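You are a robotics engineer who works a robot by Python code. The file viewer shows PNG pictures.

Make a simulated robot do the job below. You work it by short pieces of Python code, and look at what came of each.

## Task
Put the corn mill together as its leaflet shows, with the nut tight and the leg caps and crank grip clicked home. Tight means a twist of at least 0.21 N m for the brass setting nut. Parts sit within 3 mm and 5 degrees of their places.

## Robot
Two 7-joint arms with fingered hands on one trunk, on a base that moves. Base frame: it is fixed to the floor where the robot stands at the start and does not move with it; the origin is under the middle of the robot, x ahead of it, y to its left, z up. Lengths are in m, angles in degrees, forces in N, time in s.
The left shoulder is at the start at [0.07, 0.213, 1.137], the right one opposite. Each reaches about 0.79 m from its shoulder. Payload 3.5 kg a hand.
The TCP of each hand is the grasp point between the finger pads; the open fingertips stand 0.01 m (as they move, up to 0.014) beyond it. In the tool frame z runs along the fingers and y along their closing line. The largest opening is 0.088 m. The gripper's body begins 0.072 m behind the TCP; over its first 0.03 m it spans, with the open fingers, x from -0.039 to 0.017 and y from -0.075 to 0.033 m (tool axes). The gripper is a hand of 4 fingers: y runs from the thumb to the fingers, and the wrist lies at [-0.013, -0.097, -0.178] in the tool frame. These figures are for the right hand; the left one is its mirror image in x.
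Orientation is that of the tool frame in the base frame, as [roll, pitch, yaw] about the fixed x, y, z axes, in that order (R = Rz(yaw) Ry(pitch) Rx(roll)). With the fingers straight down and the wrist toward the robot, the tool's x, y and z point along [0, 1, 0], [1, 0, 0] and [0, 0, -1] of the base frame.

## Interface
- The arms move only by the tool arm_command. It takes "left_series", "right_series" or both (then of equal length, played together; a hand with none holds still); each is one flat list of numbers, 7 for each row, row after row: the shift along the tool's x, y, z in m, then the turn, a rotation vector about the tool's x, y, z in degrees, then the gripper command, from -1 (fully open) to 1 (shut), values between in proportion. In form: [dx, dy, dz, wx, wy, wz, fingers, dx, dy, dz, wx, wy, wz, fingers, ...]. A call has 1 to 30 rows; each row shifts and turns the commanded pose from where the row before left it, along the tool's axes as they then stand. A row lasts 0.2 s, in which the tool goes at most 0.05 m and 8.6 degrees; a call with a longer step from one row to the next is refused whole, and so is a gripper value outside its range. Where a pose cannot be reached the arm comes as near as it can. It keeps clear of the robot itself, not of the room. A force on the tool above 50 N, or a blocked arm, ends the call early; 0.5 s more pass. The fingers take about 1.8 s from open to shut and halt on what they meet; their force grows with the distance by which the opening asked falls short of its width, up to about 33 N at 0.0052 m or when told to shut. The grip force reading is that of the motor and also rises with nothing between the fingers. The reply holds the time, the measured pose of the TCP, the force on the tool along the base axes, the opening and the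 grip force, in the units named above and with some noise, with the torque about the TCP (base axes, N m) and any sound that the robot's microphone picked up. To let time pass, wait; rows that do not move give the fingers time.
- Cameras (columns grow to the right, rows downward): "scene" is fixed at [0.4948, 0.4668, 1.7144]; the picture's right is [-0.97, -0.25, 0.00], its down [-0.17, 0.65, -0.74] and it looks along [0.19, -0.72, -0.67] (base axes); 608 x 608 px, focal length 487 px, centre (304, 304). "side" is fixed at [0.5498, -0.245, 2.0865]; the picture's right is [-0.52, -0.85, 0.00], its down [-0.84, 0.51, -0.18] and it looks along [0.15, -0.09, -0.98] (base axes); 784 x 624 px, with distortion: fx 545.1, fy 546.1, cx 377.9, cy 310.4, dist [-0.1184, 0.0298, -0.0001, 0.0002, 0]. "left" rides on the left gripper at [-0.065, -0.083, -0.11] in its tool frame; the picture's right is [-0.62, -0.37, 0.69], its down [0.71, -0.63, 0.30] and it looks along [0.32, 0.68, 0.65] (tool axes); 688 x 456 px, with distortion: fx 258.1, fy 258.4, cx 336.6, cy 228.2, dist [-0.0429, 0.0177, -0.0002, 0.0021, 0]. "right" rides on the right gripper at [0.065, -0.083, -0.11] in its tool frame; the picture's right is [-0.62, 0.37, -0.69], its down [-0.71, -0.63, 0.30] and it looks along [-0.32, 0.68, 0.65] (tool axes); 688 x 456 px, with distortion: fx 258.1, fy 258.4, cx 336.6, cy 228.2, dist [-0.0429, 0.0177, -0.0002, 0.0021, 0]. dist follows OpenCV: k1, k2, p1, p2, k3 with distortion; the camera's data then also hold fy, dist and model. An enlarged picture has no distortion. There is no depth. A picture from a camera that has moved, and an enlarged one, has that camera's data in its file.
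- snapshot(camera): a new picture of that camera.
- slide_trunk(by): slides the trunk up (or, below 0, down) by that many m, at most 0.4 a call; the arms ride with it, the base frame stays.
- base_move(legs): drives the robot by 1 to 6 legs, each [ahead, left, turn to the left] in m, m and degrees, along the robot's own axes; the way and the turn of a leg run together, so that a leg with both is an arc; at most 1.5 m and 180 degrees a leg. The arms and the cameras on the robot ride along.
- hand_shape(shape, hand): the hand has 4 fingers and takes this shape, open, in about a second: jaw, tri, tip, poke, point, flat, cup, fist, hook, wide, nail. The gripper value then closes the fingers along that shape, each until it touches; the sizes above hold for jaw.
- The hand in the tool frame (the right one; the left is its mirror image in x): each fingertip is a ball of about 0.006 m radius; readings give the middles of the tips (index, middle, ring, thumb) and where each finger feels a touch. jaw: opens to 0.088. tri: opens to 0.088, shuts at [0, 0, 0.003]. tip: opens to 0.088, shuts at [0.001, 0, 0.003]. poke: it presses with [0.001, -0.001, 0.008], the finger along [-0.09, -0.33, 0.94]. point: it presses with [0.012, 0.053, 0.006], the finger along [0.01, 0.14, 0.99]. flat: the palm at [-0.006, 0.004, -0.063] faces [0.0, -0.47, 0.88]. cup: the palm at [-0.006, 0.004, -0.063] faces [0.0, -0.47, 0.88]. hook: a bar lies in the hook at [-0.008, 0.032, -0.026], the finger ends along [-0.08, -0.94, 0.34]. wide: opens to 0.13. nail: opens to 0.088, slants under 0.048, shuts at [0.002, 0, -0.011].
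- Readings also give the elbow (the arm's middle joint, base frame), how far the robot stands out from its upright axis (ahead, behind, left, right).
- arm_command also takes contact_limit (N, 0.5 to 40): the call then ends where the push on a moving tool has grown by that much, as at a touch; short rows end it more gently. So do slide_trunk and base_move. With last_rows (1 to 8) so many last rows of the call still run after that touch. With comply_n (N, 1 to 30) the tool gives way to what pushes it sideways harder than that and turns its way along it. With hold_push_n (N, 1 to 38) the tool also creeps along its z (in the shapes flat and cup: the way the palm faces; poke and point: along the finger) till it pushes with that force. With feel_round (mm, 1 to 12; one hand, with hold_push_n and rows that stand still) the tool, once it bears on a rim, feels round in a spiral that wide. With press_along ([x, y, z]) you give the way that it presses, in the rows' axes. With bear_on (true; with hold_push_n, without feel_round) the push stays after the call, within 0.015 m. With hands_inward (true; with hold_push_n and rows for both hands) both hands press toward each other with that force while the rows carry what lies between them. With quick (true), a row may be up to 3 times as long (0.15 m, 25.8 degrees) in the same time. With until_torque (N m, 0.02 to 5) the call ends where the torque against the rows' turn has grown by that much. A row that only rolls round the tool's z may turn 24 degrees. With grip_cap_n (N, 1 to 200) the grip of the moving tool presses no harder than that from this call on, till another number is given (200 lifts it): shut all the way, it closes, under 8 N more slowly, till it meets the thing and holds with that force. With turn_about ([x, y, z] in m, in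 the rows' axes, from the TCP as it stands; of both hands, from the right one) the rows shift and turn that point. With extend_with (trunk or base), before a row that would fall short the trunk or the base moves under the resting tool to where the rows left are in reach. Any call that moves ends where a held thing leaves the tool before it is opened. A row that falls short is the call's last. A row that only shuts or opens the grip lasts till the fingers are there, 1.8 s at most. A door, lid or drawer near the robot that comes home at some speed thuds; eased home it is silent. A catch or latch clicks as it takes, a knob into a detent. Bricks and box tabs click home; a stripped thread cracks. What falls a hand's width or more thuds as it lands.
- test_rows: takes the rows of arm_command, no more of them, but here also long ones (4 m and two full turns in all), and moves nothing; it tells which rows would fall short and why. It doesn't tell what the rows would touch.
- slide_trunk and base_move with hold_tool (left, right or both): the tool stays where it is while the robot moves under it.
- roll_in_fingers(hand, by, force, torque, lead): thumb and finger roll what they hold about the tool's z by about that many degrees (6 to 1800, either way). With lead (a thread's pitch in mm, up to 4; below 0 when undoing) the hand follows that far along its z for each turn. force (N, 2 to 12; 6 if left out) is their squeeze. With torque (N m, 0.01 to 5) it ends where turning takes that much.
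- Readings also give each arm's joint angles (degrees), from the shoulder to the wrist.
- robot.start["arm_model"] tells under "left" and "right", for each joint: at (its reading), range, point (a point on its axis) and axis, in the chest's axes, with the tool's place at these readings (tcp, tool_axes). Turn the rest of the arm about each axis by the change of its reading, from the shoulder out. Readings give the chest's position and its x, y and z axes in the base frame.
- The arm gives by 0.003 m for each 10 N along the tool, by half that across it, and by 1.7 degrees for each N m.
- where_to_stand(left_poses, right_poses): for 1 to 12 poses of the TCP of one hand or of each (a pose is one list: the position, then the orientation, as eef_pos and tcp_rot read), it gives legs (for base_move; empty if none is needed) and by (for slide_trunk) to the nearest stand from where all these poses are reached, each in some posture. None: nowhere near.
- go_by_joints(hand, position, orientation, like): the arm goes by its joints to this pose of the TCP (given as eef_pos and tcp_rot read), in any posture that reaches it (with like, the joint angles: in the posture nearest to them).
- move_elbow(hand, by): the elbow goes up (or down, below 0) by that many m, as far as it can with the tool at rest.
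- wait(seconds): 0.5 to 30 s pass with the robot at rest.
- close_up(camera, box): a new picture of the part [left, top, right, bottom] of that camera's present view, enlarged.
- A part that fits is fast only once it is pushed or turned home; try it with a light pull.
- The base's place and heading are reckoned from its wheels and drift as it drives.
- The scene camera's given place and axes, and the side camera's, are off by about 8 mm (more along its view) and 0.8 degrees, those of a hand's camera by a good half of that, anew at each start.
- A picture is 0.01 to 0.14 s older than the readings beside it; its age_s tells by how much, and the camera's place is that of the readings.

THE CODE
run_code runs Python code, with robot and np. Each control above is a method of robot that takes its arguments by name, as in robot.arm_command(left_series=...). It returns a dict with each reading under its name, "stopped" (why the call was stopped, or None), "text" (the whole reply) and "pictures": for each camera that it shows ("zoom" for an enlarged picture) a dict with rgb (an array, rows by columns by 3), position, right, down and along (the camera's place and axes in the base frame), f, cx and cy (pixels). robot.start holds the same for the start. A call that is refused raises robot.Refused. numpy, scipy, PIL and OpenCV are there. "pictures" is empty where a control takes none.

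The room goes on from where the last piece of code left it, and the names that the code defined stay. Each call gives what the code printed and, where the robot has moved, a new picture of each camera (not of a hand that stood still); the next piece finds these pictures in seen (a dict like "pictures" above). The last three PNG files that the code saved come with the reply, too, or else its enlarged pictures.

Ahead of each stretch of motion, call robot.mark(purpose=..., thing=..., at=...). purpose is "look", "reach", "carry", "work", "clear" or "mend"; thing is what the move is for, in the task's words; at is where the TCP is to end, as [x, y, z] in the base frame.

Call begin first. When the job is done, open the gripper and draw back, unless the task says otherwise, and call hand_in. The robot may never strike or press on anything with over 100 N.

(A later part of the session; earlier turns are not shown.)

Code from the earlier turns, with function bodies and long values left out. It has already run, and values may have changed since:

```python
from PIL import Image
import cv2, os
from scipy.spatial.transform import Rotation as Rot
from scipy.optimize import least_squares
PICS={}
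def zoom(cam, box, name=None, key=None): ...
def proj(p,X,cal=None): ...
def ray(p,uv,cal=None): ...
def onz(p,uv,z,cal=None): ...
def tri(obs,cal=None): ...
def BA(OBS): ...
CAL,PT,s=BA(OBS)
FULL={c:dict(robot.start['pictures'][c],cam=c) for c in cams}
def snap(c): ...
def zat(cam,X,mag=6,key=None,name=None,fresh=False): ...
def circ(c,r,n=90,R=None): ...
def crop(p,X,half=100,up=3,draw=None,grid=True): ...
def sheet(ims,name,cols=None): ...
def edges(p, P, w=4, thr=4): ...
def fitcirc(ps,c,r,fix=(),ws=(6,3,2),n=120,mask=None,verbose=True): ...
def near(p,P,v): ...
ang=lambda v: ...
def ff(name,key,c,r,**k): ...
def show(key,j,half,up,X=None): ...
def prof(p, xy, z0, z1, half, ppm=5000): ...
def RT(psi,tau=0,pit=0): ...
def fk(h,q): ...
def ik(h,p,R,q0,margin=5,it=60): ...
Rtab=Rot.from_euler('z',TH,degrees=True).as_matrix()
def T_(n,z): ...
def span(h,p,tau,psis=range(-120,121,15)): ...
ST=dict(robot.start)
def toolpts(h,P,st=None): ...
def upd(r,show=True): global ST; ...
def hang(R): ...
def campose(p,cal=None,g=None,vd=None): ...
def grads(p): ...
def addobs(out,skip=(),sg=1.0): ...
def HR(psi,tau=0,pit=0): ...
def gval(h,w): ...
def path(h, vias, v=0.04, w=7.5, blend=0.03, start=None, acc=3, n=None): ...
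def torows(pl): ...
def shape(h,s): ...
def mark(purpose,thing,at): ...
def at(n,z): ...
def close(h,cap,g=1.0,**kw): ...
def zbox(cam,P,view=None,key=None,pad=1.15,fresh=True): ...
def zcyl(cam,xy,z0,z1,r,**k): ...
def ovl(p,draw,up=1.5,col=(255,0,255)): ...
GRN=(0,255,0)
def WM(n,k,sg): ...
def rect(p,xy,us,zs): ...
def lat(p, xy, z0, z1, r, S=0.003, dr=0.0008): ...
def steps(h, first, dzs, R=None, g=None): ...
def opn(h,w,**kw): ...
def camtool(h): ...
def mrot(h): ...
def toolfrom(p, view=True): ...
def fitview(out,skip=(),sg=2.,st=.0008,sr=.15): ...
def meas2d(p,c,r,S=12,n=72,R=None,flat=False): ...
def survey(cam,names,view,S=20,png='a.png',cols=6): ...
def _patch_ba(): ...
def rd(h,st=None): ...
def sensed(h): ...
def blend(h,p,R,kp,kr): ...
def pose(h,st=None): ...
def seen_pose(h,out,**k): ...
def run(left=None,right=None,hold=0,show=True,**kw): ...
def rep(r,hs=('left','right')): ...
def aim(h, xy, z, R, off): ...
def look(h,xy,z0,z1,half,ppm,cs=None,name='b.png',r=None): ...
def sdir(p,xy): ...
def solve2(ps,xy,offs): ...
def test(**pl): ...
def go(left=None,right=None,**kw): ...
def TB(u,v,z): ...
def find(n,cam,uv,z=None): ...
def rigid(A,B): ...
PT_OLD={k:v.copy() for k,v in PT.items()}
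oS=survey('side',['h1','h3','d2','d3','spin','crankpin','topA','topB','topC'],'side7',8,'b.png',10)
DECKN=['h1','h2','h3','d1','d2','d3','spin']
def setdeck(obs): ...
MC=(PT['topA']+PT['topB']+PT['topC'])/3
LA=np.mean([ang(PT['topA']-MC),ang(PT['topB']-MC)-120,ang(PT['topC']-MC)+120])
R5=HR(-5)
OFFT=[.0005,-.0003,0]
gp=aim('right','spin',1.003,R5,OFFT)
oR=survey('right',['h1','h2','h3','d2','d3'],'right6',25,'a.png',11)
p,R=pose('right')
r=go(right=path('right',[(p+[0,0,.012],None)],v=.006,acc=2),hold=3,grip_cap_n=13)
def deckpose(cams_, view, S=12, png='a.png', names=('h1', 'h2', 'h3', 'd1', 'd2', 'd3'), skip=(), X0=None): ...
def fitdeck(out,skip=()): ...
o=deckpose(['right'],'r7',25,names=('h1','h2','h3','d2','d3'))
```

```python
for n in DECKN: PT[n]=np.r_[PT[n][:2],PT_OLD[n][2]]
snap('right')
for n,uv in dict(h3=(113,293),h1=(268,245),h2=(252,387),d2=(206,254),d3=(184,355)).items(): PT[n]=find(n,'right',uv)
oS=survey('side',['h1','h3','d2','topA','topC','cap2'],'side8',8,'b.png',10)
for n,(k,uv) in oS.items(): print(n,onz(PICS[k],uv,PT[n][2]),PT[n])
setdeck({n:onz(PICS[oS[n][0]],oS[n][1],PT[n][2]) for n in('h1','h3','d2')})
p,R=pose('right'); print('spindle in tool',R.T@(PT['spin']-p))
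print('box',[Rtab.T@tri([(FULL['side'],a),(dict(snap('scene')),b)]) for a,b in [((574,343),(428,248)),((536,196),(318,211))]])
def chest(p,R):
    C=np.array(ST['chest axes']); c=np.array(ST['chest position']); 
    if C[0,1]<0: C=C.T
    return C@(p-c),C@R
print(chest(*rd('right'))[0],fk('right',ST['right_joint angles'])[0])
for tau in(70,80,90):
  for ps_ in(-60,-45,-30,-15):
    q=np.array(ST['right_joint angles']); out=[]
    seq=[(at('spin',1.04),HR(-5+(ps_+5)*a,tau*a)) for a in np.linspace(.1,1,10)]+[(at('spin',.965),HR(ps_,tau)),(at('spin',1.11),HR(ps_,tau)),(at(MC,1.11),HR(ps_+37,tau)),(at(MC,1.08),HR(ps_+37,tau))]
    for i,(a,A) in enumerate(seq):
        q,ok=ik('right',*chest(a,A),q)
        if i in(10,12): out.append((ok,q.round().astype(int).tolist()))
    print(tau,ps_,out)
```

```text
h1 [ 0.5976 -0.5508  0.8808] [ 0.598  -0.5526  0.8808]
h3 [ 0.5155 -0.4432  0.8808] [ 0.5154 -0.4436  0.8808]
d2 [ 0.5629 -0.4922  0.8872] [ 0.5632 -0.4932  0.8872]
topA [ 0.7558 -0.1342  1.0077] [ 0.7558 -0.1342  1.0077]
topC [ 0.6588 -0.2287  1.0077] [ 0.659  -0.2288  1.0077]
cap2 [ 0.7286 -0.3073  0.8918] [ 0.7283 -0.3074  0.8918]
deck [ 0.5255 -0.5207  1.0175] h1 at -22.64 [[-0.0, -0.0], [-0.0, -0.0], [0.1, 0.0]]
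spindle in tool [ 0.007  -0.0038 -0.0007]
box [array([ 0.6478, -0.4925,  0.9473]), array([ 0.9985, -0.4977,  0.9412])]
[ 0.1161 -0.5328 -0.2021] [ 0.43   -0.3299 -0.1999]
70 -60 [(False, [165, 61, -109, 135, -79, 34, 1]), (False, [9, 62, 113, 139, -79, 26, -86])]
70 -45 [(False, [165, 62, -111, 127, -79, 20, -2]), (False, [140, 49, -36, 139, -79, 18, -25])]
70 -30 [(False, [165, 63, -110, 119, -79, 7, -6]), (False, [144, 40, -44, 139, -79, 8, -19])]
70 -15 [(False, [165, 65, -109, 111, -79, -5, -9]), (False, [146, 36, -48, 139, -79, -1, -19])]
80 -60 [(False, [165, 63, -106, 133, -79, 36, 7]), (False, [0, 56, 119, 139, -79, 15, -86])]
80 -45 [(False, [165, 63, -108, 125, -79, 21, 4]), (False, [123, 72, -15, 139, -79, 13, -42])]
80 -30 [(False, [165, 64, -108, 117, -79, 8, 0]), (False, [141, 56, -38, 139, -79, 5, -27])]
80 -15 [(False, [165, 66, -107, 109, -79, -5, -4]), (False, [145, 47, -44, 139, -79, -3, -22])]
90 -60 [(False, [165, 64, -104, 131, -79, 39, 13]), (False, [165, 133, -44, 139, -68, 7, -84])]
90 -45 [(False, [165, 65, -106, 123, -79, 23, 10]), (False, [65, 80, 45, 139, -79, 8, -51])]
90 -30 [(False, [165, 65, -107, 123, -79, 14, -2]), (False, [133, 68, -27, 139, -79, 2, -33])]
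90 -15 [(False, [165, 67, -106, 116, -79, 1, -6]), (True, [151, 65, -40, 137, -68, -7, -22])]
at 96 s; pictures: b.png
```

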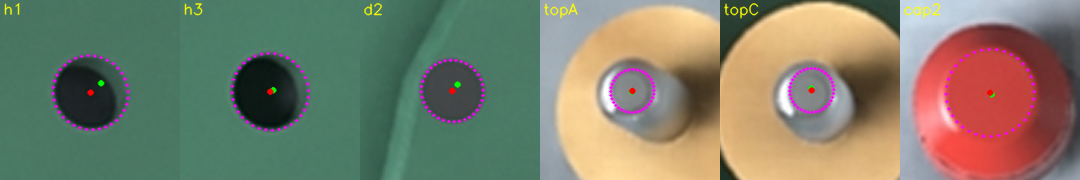

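```python
def chest(p,R):
    C=np.array(ST['chest axes']); c=np.array(ST['chest position']); return C@(p-c),C@R
print(chest(*rd('right'))[0],fk('right',ST['right_joint angles'])[0])
for tau in(60,70,80,90):
  for ps_ in(-60,-45,-30,-15):
    q=np.array(ST['right_joint angles']); out=[]
    seq=[(at('spin',1.04),HR(-5+(ps_+5)*a,tau*a)) for a in np.linspace(.1,1,10)]+[(at('spin',.965),HR(ps_,tau)),(at('spin',1.11),HR(ps_,tau)),(at(MC,1.11),HR(ps_+37,tau)),(at(MC,1.08),HR(ps_+37,tau))]
    for i,(a,A) in enumerate(seq):
        q,ok=ik('right',*chest(a,A),q,margin=2)
        if i in(10,11,12): out.append((int(ok),q.round().astype(int).tolist()))
    print(tau,ps_,out)
```

```text
[ 0.4331 -0.3319 -0.2009] [ 0.43   -0.3299 -0.1999]
60 -60 [(1, [105, 66, -1, 135, -82, 49, -50]), (0, [138, 8, -57, 142, -82, 38, 13]), (1, [156, -21, 38, 132, 22, 47, 94])]
60 -45 [(1, [152, 79, -34, 130, -45, 27, -37]), (0, [145, 20, -57, 142, -82, 25, -5]), (1, [153, -21, 12, 130, -35, 46, 48])]
60 -30 [(1, [150, 72, -34, 121, -43, 8, -30]), (1, [168, 39, -50, 133, -52, 5, -7]), (1, [140, 3, 17, 123, -37, 26, 17])]
60 -15 [(1, [144, 70, -27, 110, -41, -11, -27]), (1, [167, 44, -47, 121, -50, -14, -8]), (1, [133, 11, 20, 113, -38, 5, 7])]
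70 -60 [(1, [77, 75, 29, 131, -82, 38, -54]), (0, [74, 108, 83, 142, -10, 37, -18]), (1, [57, 29, 107, 134, 3, 75, -34])]
70 -45 [(1, [157, 88, -40, 125, -50, 18, -39]), (1, [165, 47, -51, 142, -62, 23, -15]), (1, [133, 7, 25, 130, -34, 50, 18])]
70 -30 [(1, [153, 83, -35, 116, -44, -1, -30]), (1, [165, 47, -52, 130, -60, 3, -9]), (1, [128, 15, 23, 123, -41, 27, 6])]
70 -15 [(1, [144, 83, -20, 106, -37, -21, -26]), (1, [163, 51, -47, 117, -59, -16, -5]), (1, [125, 17, 23, 112, -43, 4, 4])]
80 -60 [(1, [162, 108, -45, 126, -64, 22, -55]), (0, [146, 66, -35, 142, -82, 34, -37]), (1, [81, 21, 59, 131, -78, 67, -66])]
80 -45 [(1, [160, 96, -44, 120, -54, 9, -38]), (1, [162, 58, -50, 139, -70, 19, -22]), (1, [110, 24, 37, 129, -46, 48, -12])]
80 -30 [(1, [157, 92, -37, 111, -46, -9, -28]), (1, [161, 55, -50, 127, -68, 1, -10]), (1, [116, 23, 30, 121, -45, 24, -3])]
80 -15 [(1, [152, 97, -19, 101, -29, -30, -27]), (1, [157, 57, -44, 114, -67, -17, -1]), (1, [116, 21, 27, 109, -48, 2, 2])]
90 -60 [(1, [164, 114, -48, 120, -67, 12, -50]), (0, [152, 87, -32, 142, -77, 27, -48]), (0, [168, 145, -39, 142, -16, 19, -77])]
90 -45 [(1, [163, 104, -45, 114, -58, 0, -35]), (1, [159, 70, -47, 136, -75, 14, -25]), (0, [168, 145, -22, 142, 11, 17, -59])]
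90 -30 [(1, [161, 102, -38, 105, -48, -17, -25]), (1, [157, 64, -46, 124, -72, -2, -9]), (1, [103, 28, 37, 118, -50, 20, -10])]
90 -15 [(1, [159, 105, -24, 95, -30, -38, -23]), (1, [152, 65, -38, 111, -71, -19, 2]), (1, [105, 25, 34, 107, -51, -1, 1])]
at 96 s; pictures: none, as the robot has not moved
```

```python
p,R=pose('right')
R5=HR(-30,75); ZOFF=-.002
def aim3(X,R,off): return np.array(X)-R@np.array(off,float)
gp=aim3(at('spin',.965),R5,[0,-.0003,ZOFF])
mark('mend','deck with spindle',gp)
r=go(right=path('right',[(p+R@np.array([-.002,0,0])+[0,0,.02],None)],v=.012,acc=2),show=False)
shape('right','tri')
pl=path('right',[(at(gp,1.03),HR(-20,45),gval('right',.06)),(at(gp,.995),R5),(gp,None,gval('right',.04))],v=.02,blend=.01)
print(len(pl[0]),test(right=pl))
pl2=path('right',[(gp+[0,0,.145],None),(at(MC,1.11),HR(7,75)),(at(MC,1.08),None)],start=(gp,R5))
print(robot.test_rows(right_series=torows((pl[0][1::2]+pl2[0],pl[1])))['text'])
```

```text
right tri 0.0816 [[0.0067, 0.0454, 0.0039], [-0.0061, 0.0471, 0.0044], [-0.0213, -0.0057, -0.0488], [0.0002, -0.046, 0.0033]] None
15 True
every row is in reach
right fingertips at the last pose, as now bent (base frame): [[0.726, -0.157, 1.086], [0.728, -0.162, 1.073], [0.663, -0.201, 1.072], [0.632, -0.14, 1.079]]
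at 99 s; pictures: scene, right, side
```

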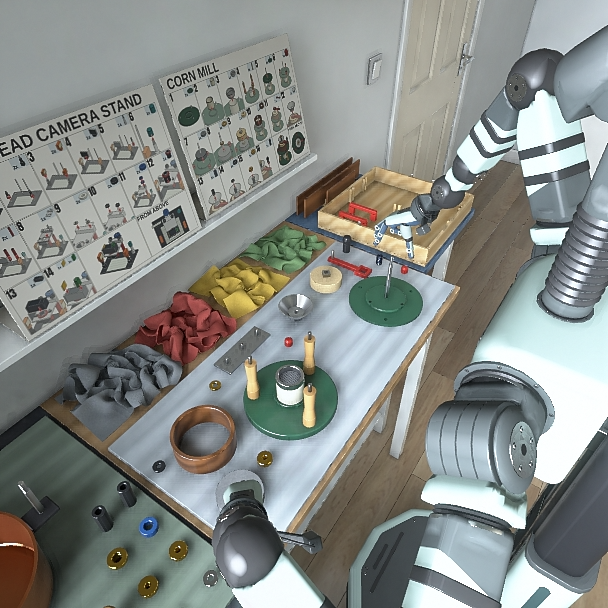

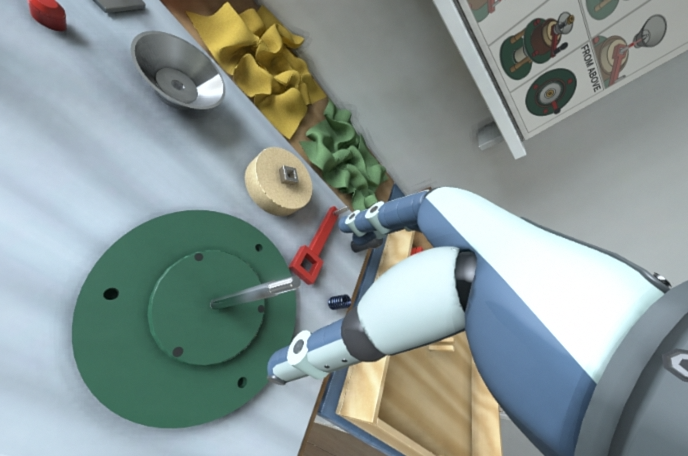

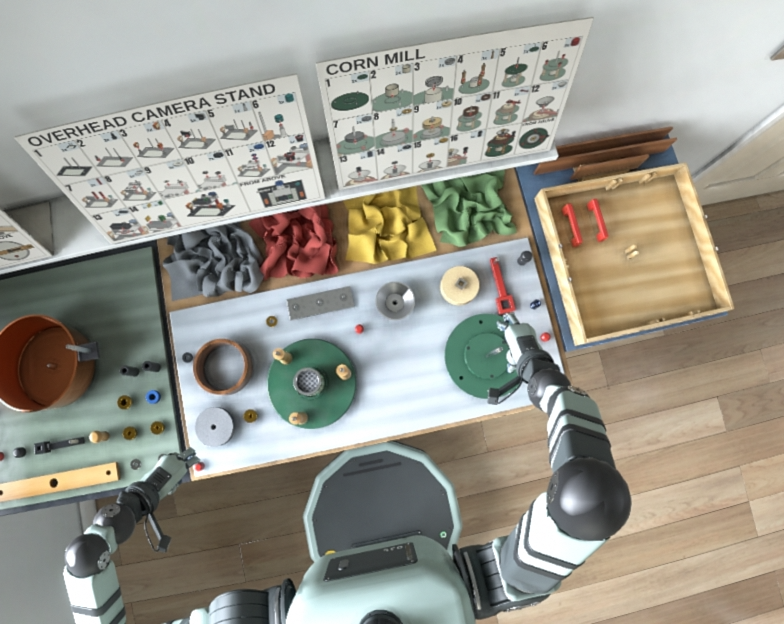

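```python
mark('reach','deck with spindle',gp)
pl=path('right',[(at(gp,1.03),HR(-20,45),gval('right',.06)),(at(gp,1.0),R5),(gp+[0,0,.012],None,gval('right',.04))],v=.02,blend=.01)
r=go(right=pl,hold=1); print(r['right_fingertips'])
oR=survey('right',['h1','h2','h3','d1','d2','d3','spin'],'right8',25,'a.png',11)
ps=look('right','spin',.93,1.03,.035,6000)
```

```text
t 102.6 stopped: None {"right joints allow a turn about the tool's z of": [260.0, -80.0]}
  right [ 0.5281 -0.5199  0.9756] psi,tau,pit [-30.08  75.2   -0.18] F [0.7, 0.6, 0.1] T [0.02, -0.04, 0.03] w 0.0405 gf 0.0 q [144, 84, -27, 116, -49, -3, -28]
   sensed-cmd mm [ 0.8 -0.1 -1.3] deg [ 0.04 -0.25  0.01] est [ 0.5274 -0.5197  0.9761]
[[0.0072, 0.0261, 0.0038], [-0.0065, 0.0261, 0.0036], [-0.0215, -0.0059, -0.046], [-0.0001, -0.0279, 0.0024]]
at 103 s; pictures: scene, right, side, a.png, b.png
```

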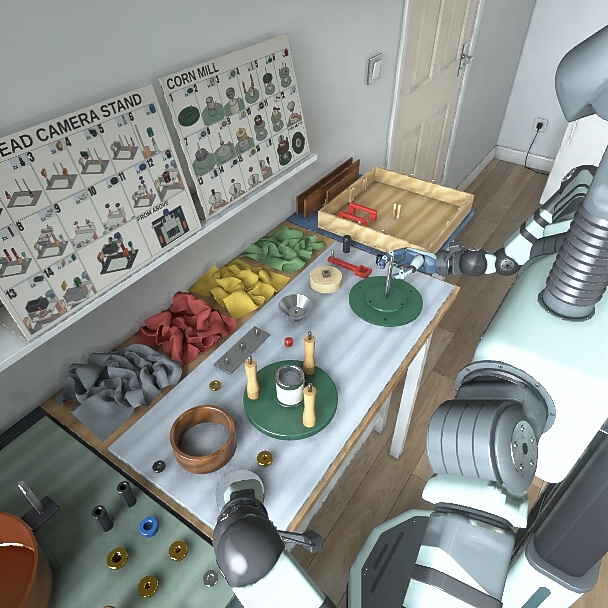

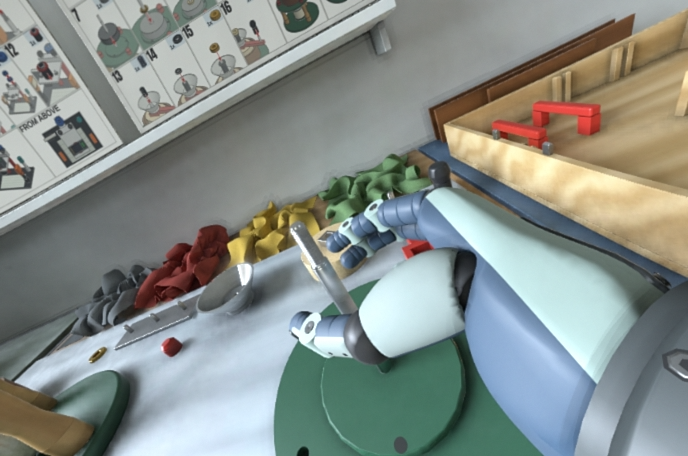

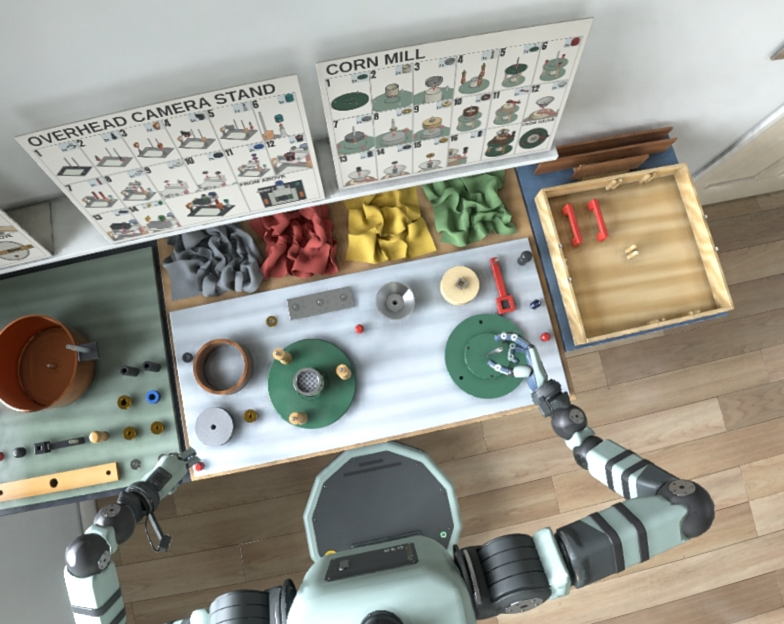

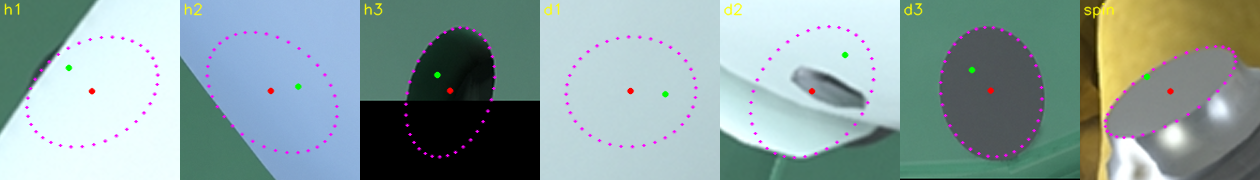

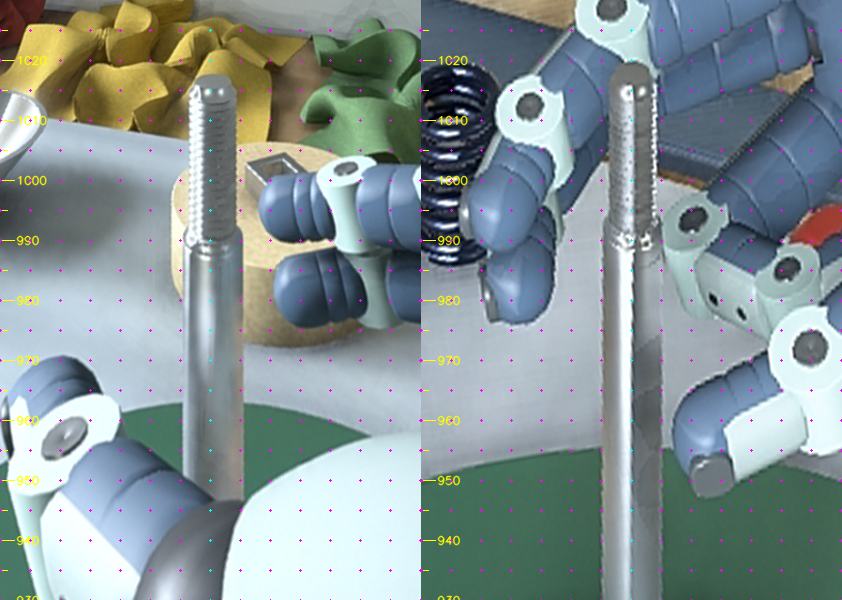

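```python
seen_pose('right',{k:v for k,v in oR.items() if k in('d3','spin','h3')})
p,R=pose('right'); print('shaft in tool',R.T@(at('spin',p[2])-p))
gp=aim3(at('spin',.966),R5,[0,-.0005,-.0018])
r=go(right=path('right',[(gp,R5,gval('right',.03))],v=.01,acc=2),show=False)
r=close('right',18)
def closeup(h,cs,name='b.png',rad=.03,up=1.2):
    p,R=pose(h); ps=[zbox(c,np.vstack([circ(p+[0,0,rad],rad,8),circ(p-[0,0,rad],rad,8)])) for c in cs]
    sheet([ovl(q,[],up) for q in ps],name); return ps
ps=closeup('right',['right','side'],up=1.1)
```

```text
right8 [-0.8 -0.4  0.7] [ 0.08 -0.11  0.03] res [-0.4  0.1  0.1 -0.4  0.   0.1]
  tool seen [ 0.5292 -0.5192  0.9753] cam [ 0.5278 -0.5197  0.9747] read [ 0.5274 -0.5197  0.9761]
shaft in tool [-0.0009 -0.0011 -0.0033]
t 105.2 stopped: None {'right_mean force': [0.57, 0.13, -0.09], 'right_touch': [[0.0077, 0.0047, -0.0022], [-0.0083, 0.0054, 0.001], None, [-0.0008, -0.0043, -0.0012]], "right joints allow a turn about the tool's z of": [260.0, -70.0]}
  right [ 0.5283 -0.5183  0.9662] psi,tau,pit [-29.8   75.2   -0.03] F [4.4, 1.9, 0.2] T [-0.02, -0.03, 0.0] w 0.0031 gf 18.1 q [144, 87, -26, 114, -46, -4, -30]
   tips [[0.0077, 0.0044, 0.0029], [-0.0082, 0.0083, 0.0025], [-0.02, -0.006, -0.0475], [0.0, -0.0065, 0.0019]]
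at 105 s; pictures: scene, right, side, b.png
```

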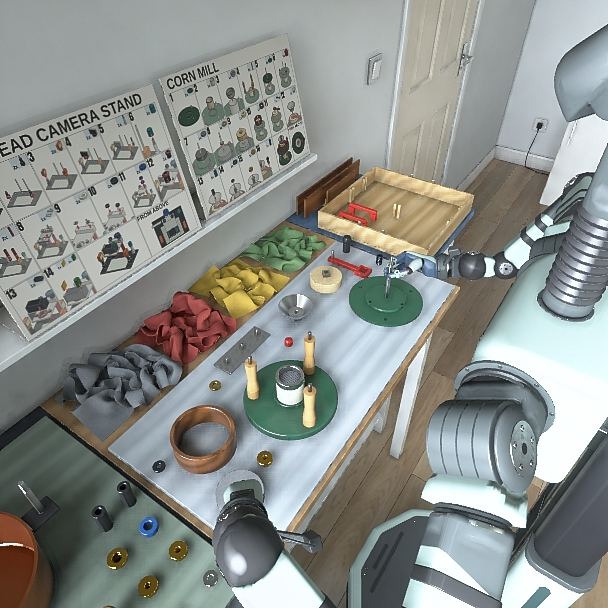

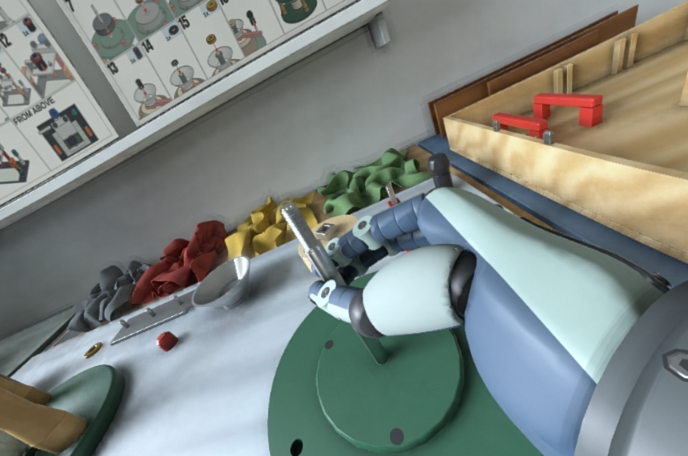

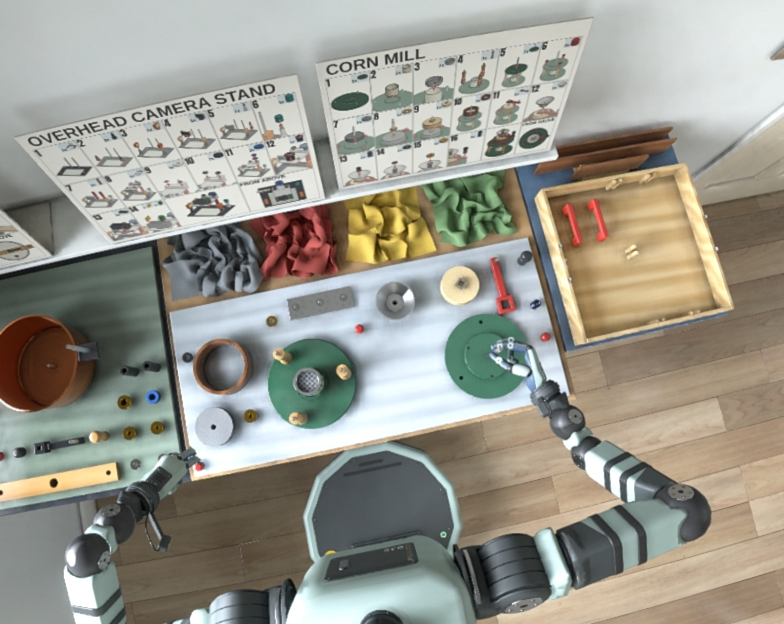

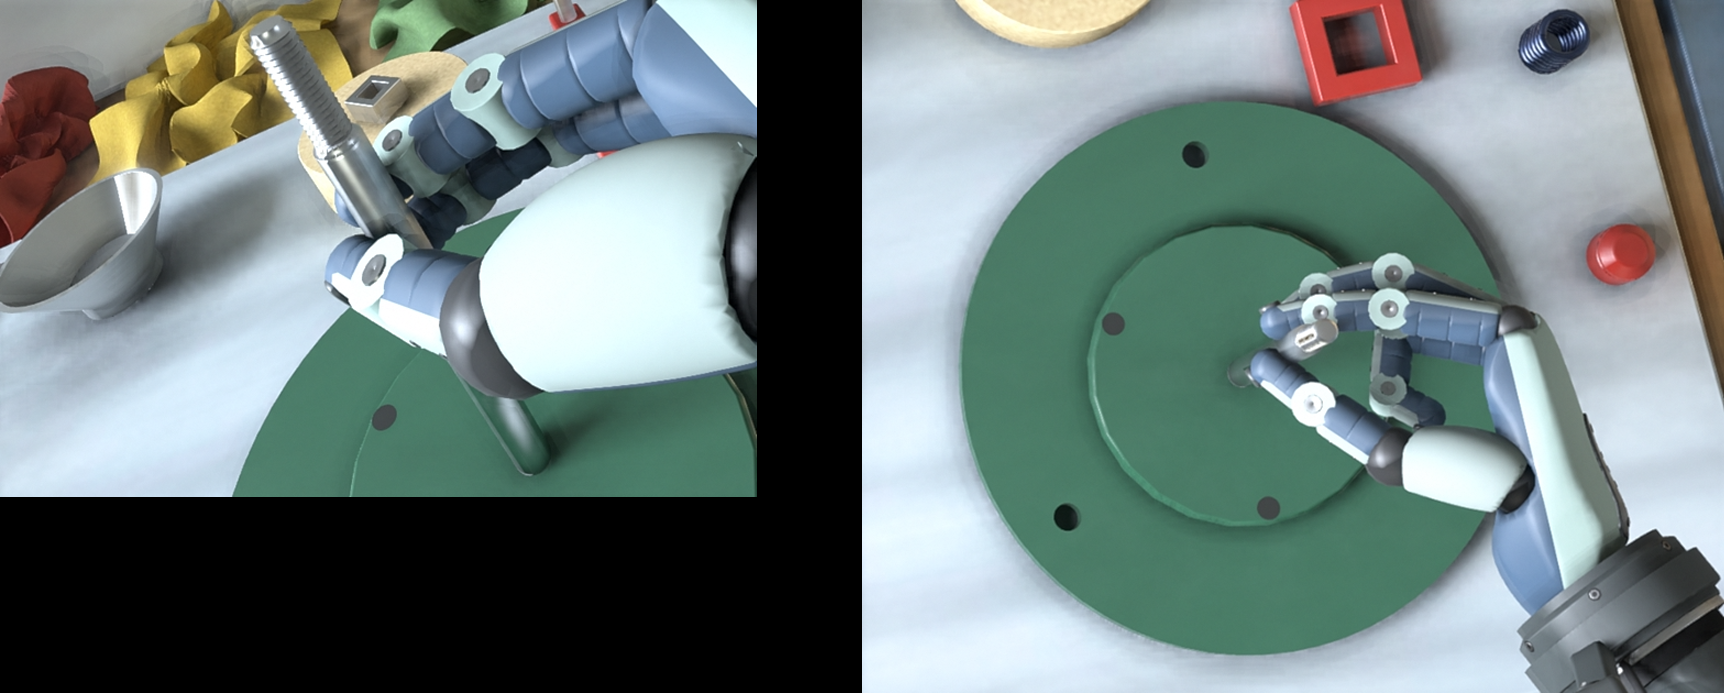

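```python
p,R=pose('right'); DECKZ=p[2]
mark('carry','deck with spindle',at(MC,p[2]+.116))
r=go(right=path('right',[(p+[0,0,.012],None)],v=.005,acc=2),hold=5); print(r['right_fingertips'])
ps=closeup('right',['right','side'],up=1.1)
```

```text
t 107.1 stopped: None {'right_mean force': [1.5, 1.99, -2.59], 'right_touch': [[0.0084, 0.0066, -0.0149], None, None, None], "right joints allow a turn about the tool's z of": [260.0, -80.0]}
  right [ 0.5278 -0.5202  0.9771] psi,tau,pit [-29.9  75.2  -0. ] F [1.7, 2.1, -2.4] T [0.05, 0.01, 0.0] w 0.0001 gf 18.0 q [144, 82, -28, 116, -51, -3, -27]
   sensed-cmd mm [ 0.8 -0.  -0.6] deg [ 0.11 -0.01  0.08] est [ 0.5273 -0.5197  0.9775]
[[0.0071, 0.003, 0.0029], [-0.0065, 0.0021, 0.001], [-0.0213, -0.0044, -0.0549], [0.0007, 0.0001, 0.0004]]
at 107 s; pictures: scene, right, side, b.png
```

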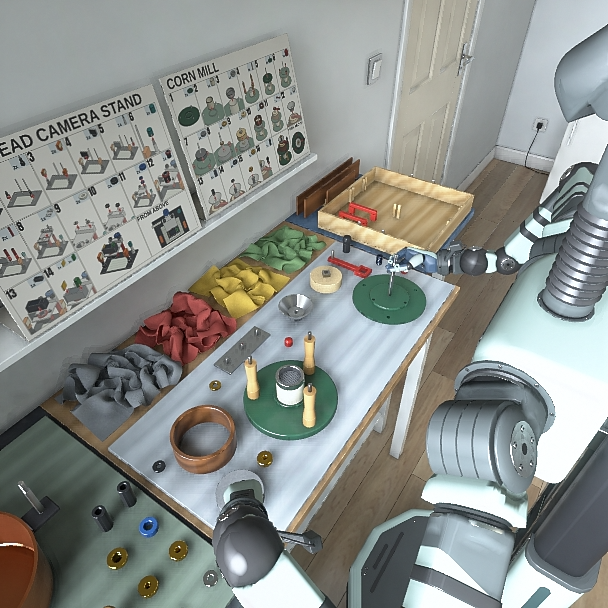

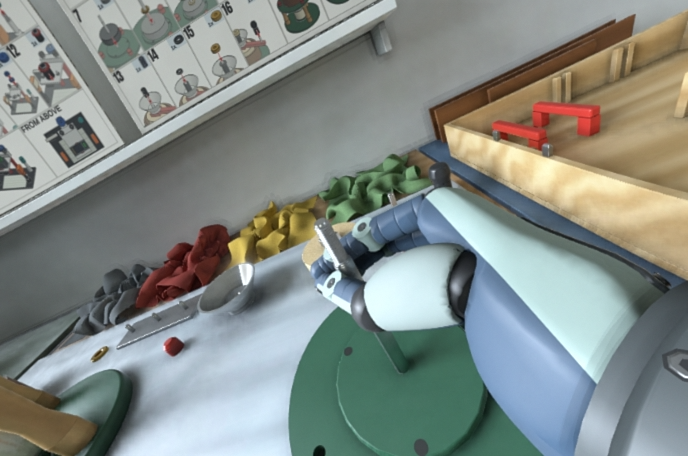

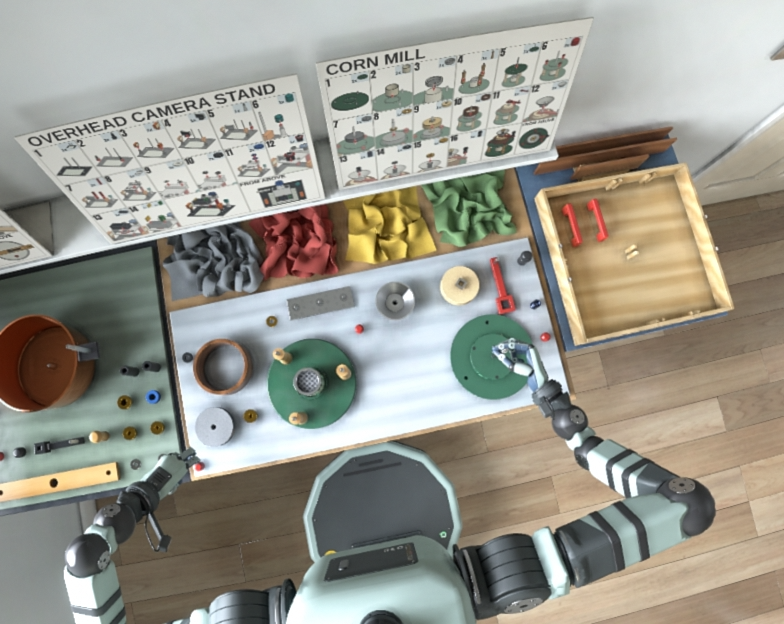

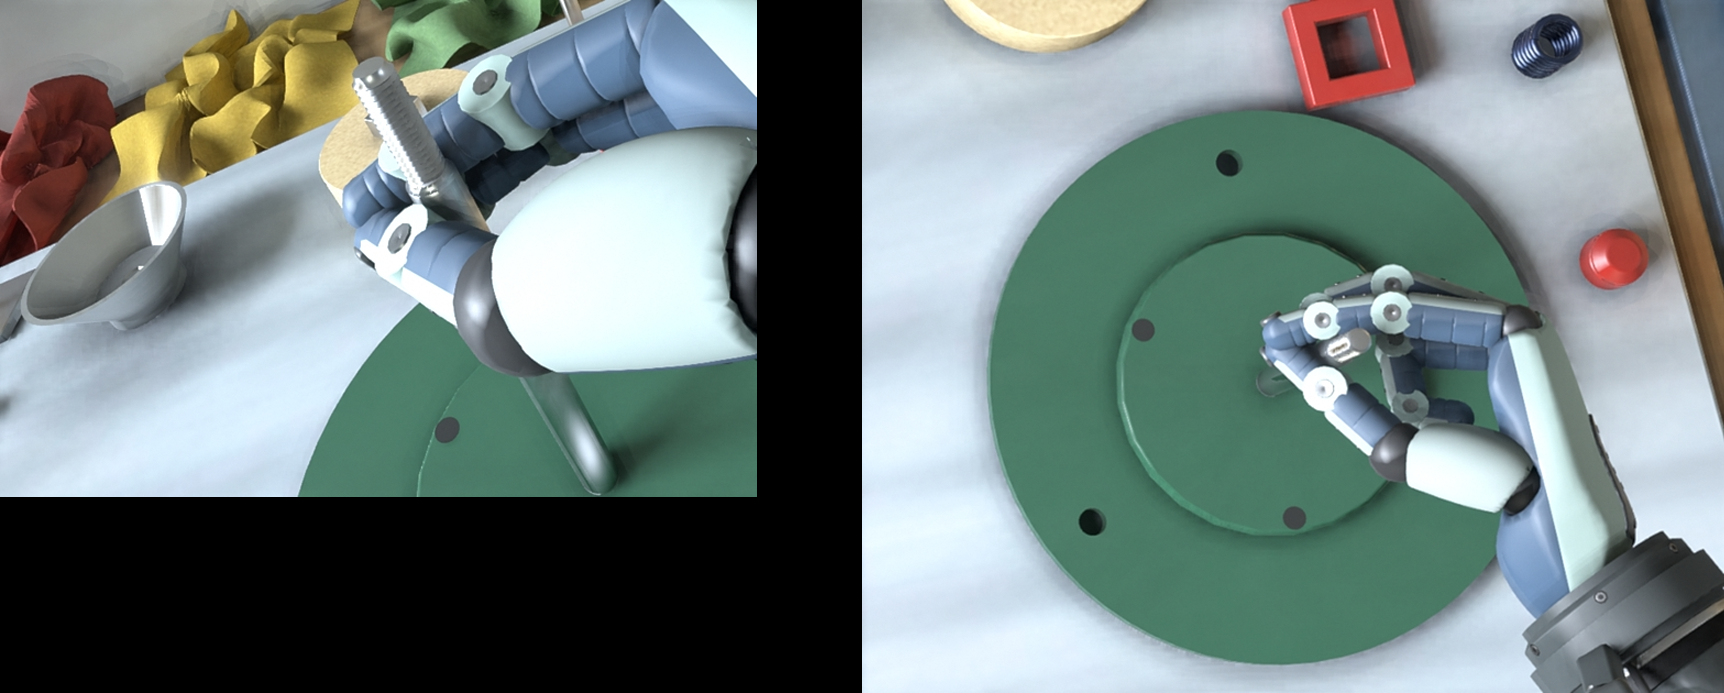

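```python
p,R=pose('right')
R6=HR(-30,90)
back=at(p-R6@np.array([0,.005,.045]),.974)
mark('mend','deck with spindle',back)
opn('right',.05)
r=go(right=path('right',[(back,R6)],v=.02,acc=2))
shape('right','hook')
ps=closeup('right',['scene','side'],rad=.07,up=1.2)
sheet([ovl(q,[toolpts('right',ST['right_fingertips'],ST),(toolpts('right',[[-.008,.032,-.026],[-.006,.004,-.063],[0,0,0]],ST),GRN)],1.2) for q in ps],'b.png')
```

```text
t 109.1 stopped: None {'right_mean force': [0.25, 0.54, -0.57], "right joints allow a turn about the tool's z of": [260.0, -80.0]}
  right [ 0.527  -0.5206  0.9786] psi,tau,pit [-29.89  75.2   -0.1 ] F [-0.4, 0.2, 0.5] T [-0.01, 0.02, 0.01] w 0.0495 gf 0.1 q [144, 82, -28, 116, -51, -3, -27]
t 110.5 stopped: None {"right joints allow a turn about the tool's z of": [200.0, -70.0]}
  right [ 0.4881 -0.5455  0.9738] psi,tau,pit [-29.9   89.7   -0.03] F [1.1, -0.5, 0.0] T [0.05, 0.0, 0.03] w 0.0495 gf 0.1 q [143, 96, -28, 103, -58, -20, -18]
   sensed-cmd mm [-1.2 -0.9 -0.7] deg [-0.17  0.29  0.2 ] est [ 0.4894 -0.5453  0.9738]
right hook 0.04 [[0.0065, 0.0275, -0.0129], [-0.0087, 0.0332, -0.0085], [-0.0238, 0.0286, -0.0108], [0.0414, 0.0419, -0.0356]] None
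at 112 s; pictures: scene, right, side, b.png
```

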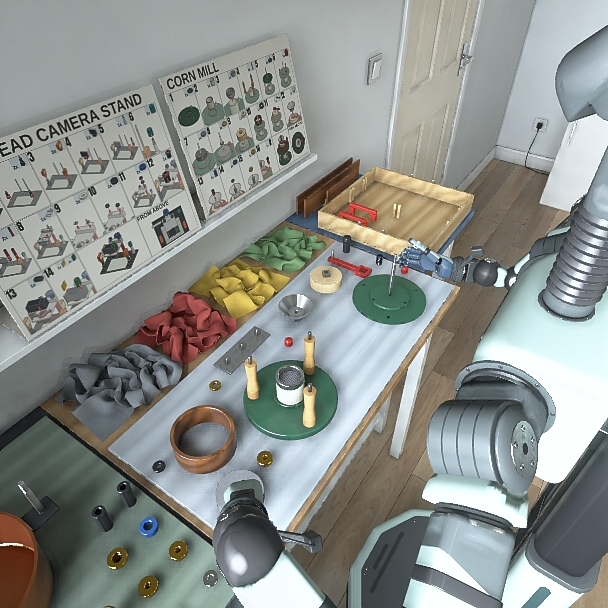

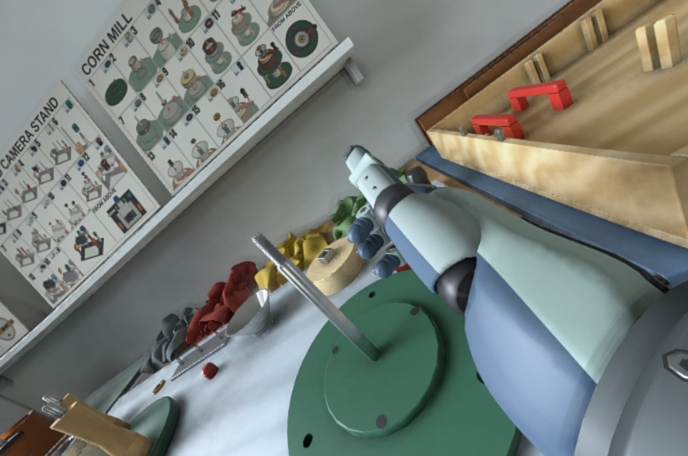

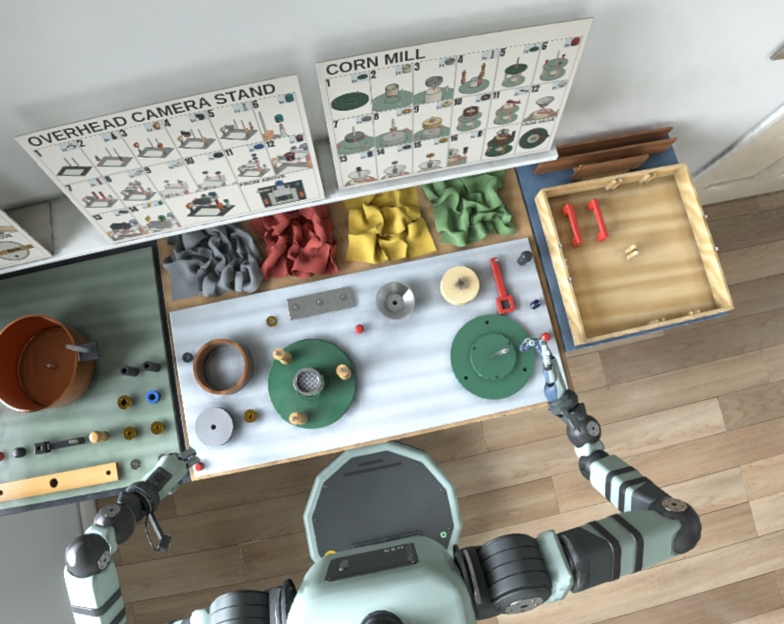

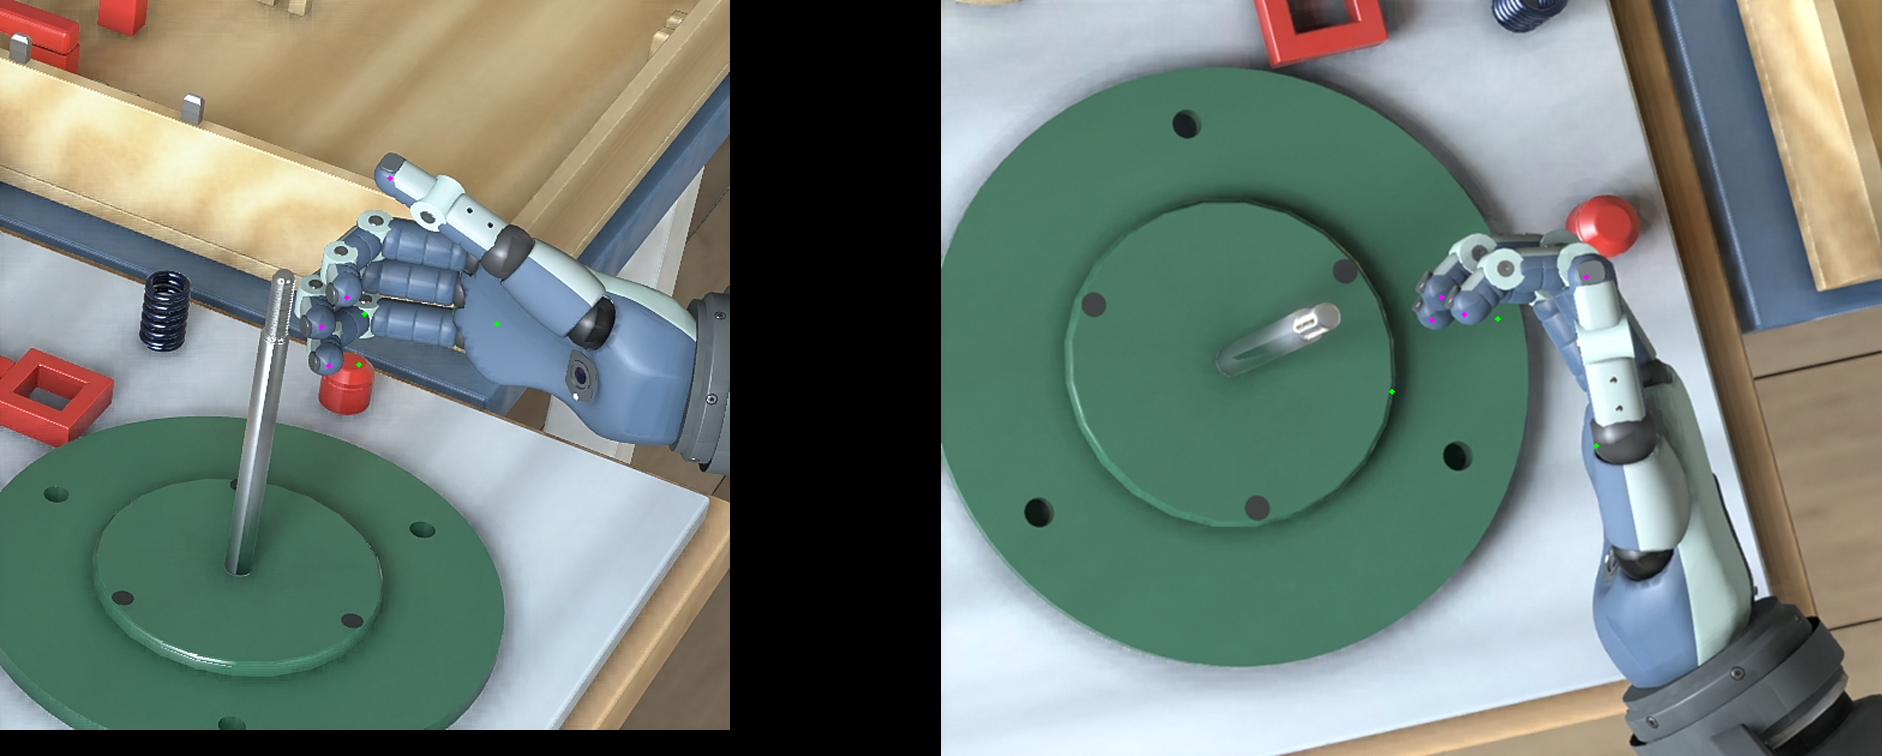

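```python
mark('look','deck with spindle',pose('right')[0])
r=close('right',15)
ps=closeup('right',['scene','side'],rad=.07,up=1.2)
def toolplane(q,h,x,yr=(-.05,.07),zr=(-.10,.01),ppm=7000):
    p,R=pose(h); ys=np.arange(yr[1],yr[0],-1/ppm); zs=np.arange(zr[1],zr[0],-1/ppm); ZZ,YY=np.meshgrid(zs,ys)
    P=p+np.stack([x+0*YY,YY,ZZ],-1)@R.T; u=proj(q,P.reshape(-1,3)).reshape(*YY.shape,2).astype(np.float32)
    im=cv2.remap(np.ascontiguousarray(q['rgb']),u[...,0],u[...,1],cv2.INTER_CUBIC)
    for y in np.arange(yr[0],yr[1],.01):
        cv2.putText(im,'y%d'%round(y*1000),(2,int((yr[1]-y)*ppm)),0,.4,(255,255,0),1,cv2.LINE_AA)
        for z in np.arange(zr[0],zr[1],.01): cv2.circle(im,(int((zr[1]-z)*ppm),int((yr[1]-y)*ppm)),2,(255,0,255),-1)
    for z in np.arange(zr[0],zr[1],.01): cv2.putText(im,'z%d'%round(z*1000),(int((zr[1]-z)*ppm)-10,12),0,.4,(255,255,0),1,cv2.LINE_AA)
    return im
sheet([ovl(ps[0],[toolpts('right',ST['right_fingertips'],ST)],1.3),toolplane(ps[1],'right',.008)],'b.png')
```

```text
t 114.0 stopped: None {'right_mean force': [-0.08, -0.04, 0.06], "right joints allow a turn about the tool's z of": [200.0, -70.0]}
  right [ 0.4877 -0.5454  0.974 ] psi,tau,pit [-29.8   89.6   -0.01] F [-0.3, -0.5, 0.9] T [-0.02, 0.0, -0.02] w 0.0042 gf 15.3 q [143, 95, -28, 103, -58, -20, -18]
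   tips [[0.006, 0.0019, -0.0419], [-0.0075, 0.0031, -0.0398], [-0.0226, 0.0003, -0.0444], [0.0401, 0.0412, -0.0357]]
at 114 s; pictures: scene, right, side, b.png
```

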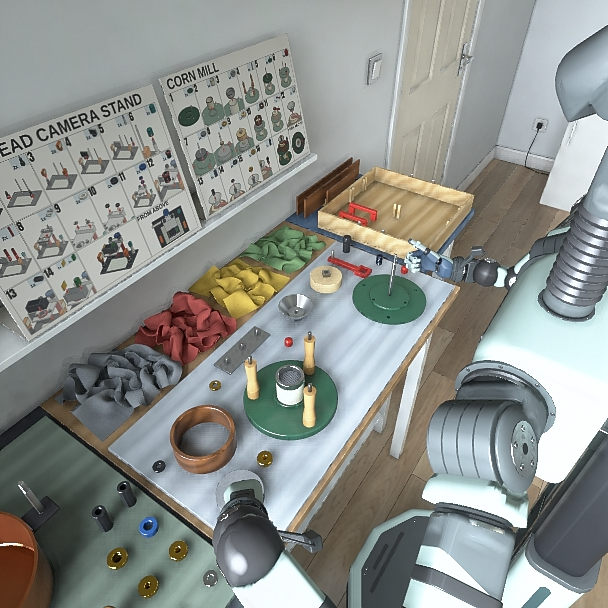

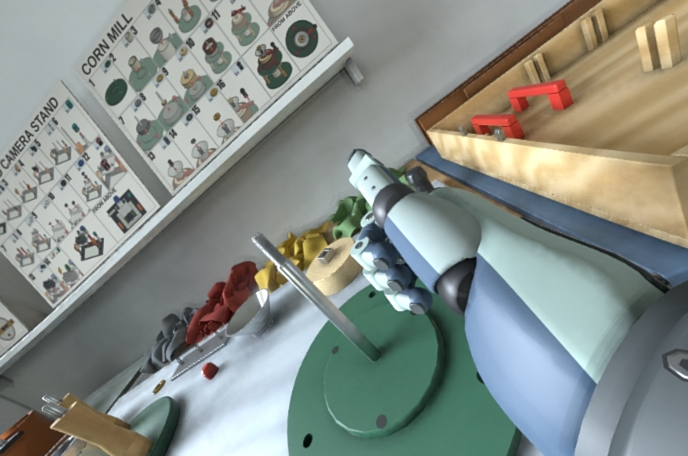

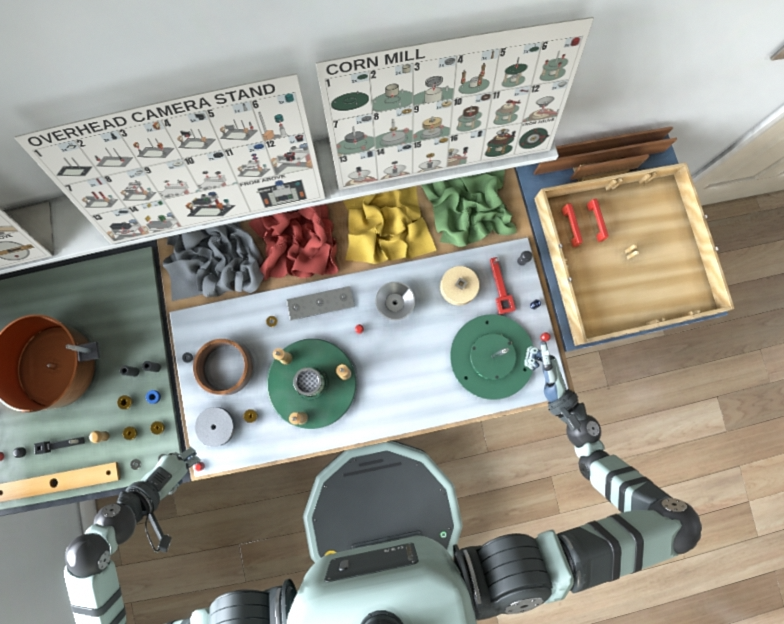

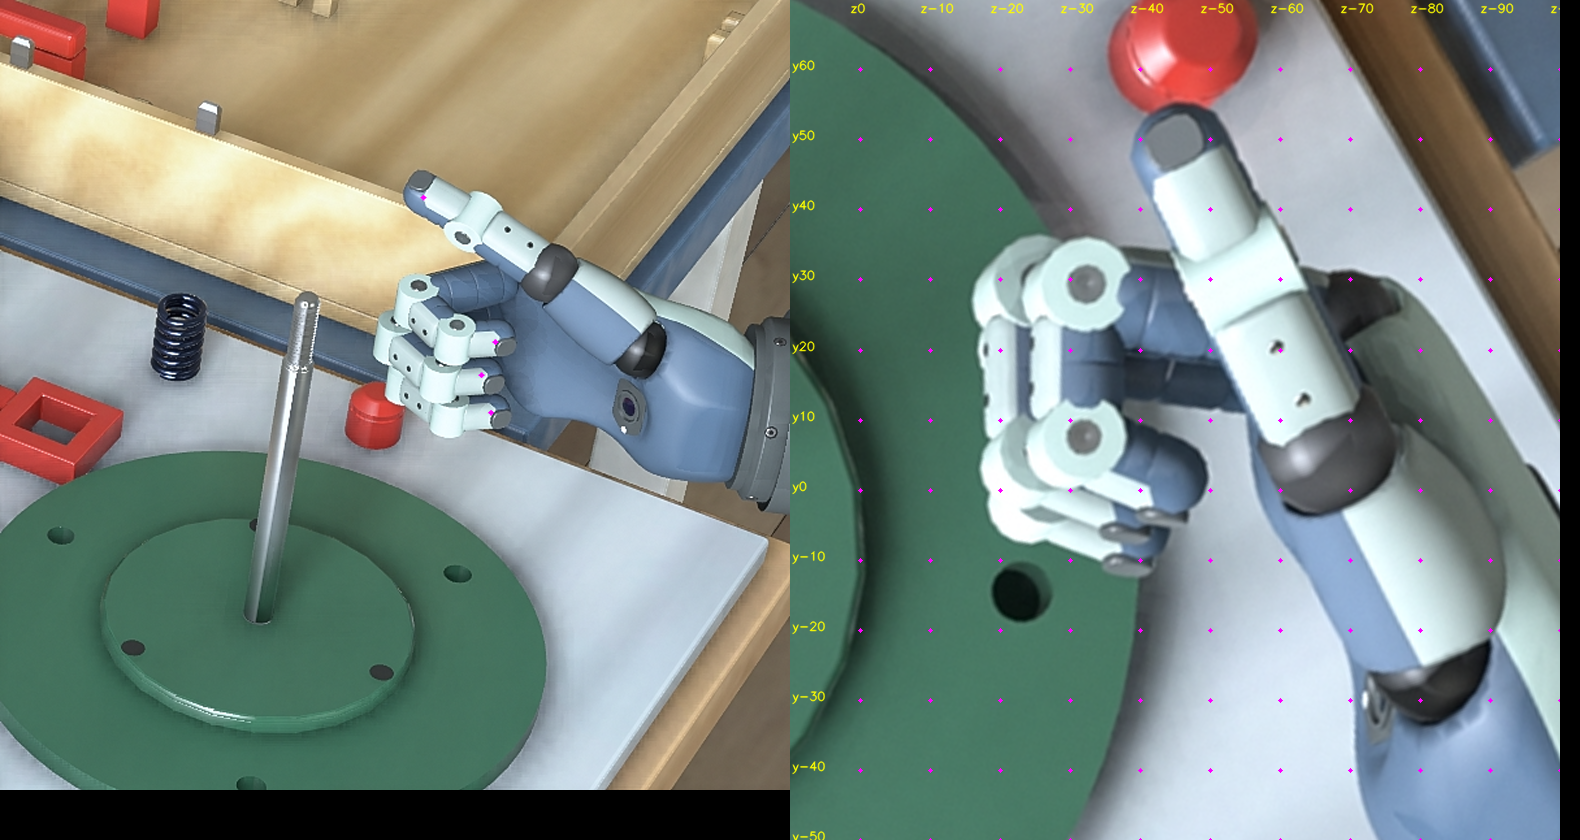

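```python
r=upd(robot.arm_command(right_series=[0,0,0,0,0,0,1]*4,grip_cap_n=200),False); rep(r,['right']); print(r['right_fingertips'])
ps=closeup('right',['side'],rad=.07,up=1.2)
sheet([toolplane(ps[0],'right',.008,(-.03,.05),(-.08,-.01),9000)],'b.png')
```

```text
t 115.3 stopped: None {'right_mean force': [-0.09, 0.0, 0.05], "right joints allow a turn about the tool's z of": [200.0, -70.0]}
  right [ 0.4877 -0.5454  0.974 ] psi,tau,pit [-29.8   89.6   -0.01] F [-0.4, 0.6, -0.2] T [-0.03, 0.01, -0.05] w 0.0 gf 33.1 q [143, 95, -28, 103, -58, -20, -18]
[[0.0069, 0.0025, -0.0508], [-0.0077, 0.0009, -0.0497], [-0.0232, 0.0, -0.0523], [0.0325, 0.0444, -0.036]]
at 115 s; pictures: scene, right, side, b.png
```

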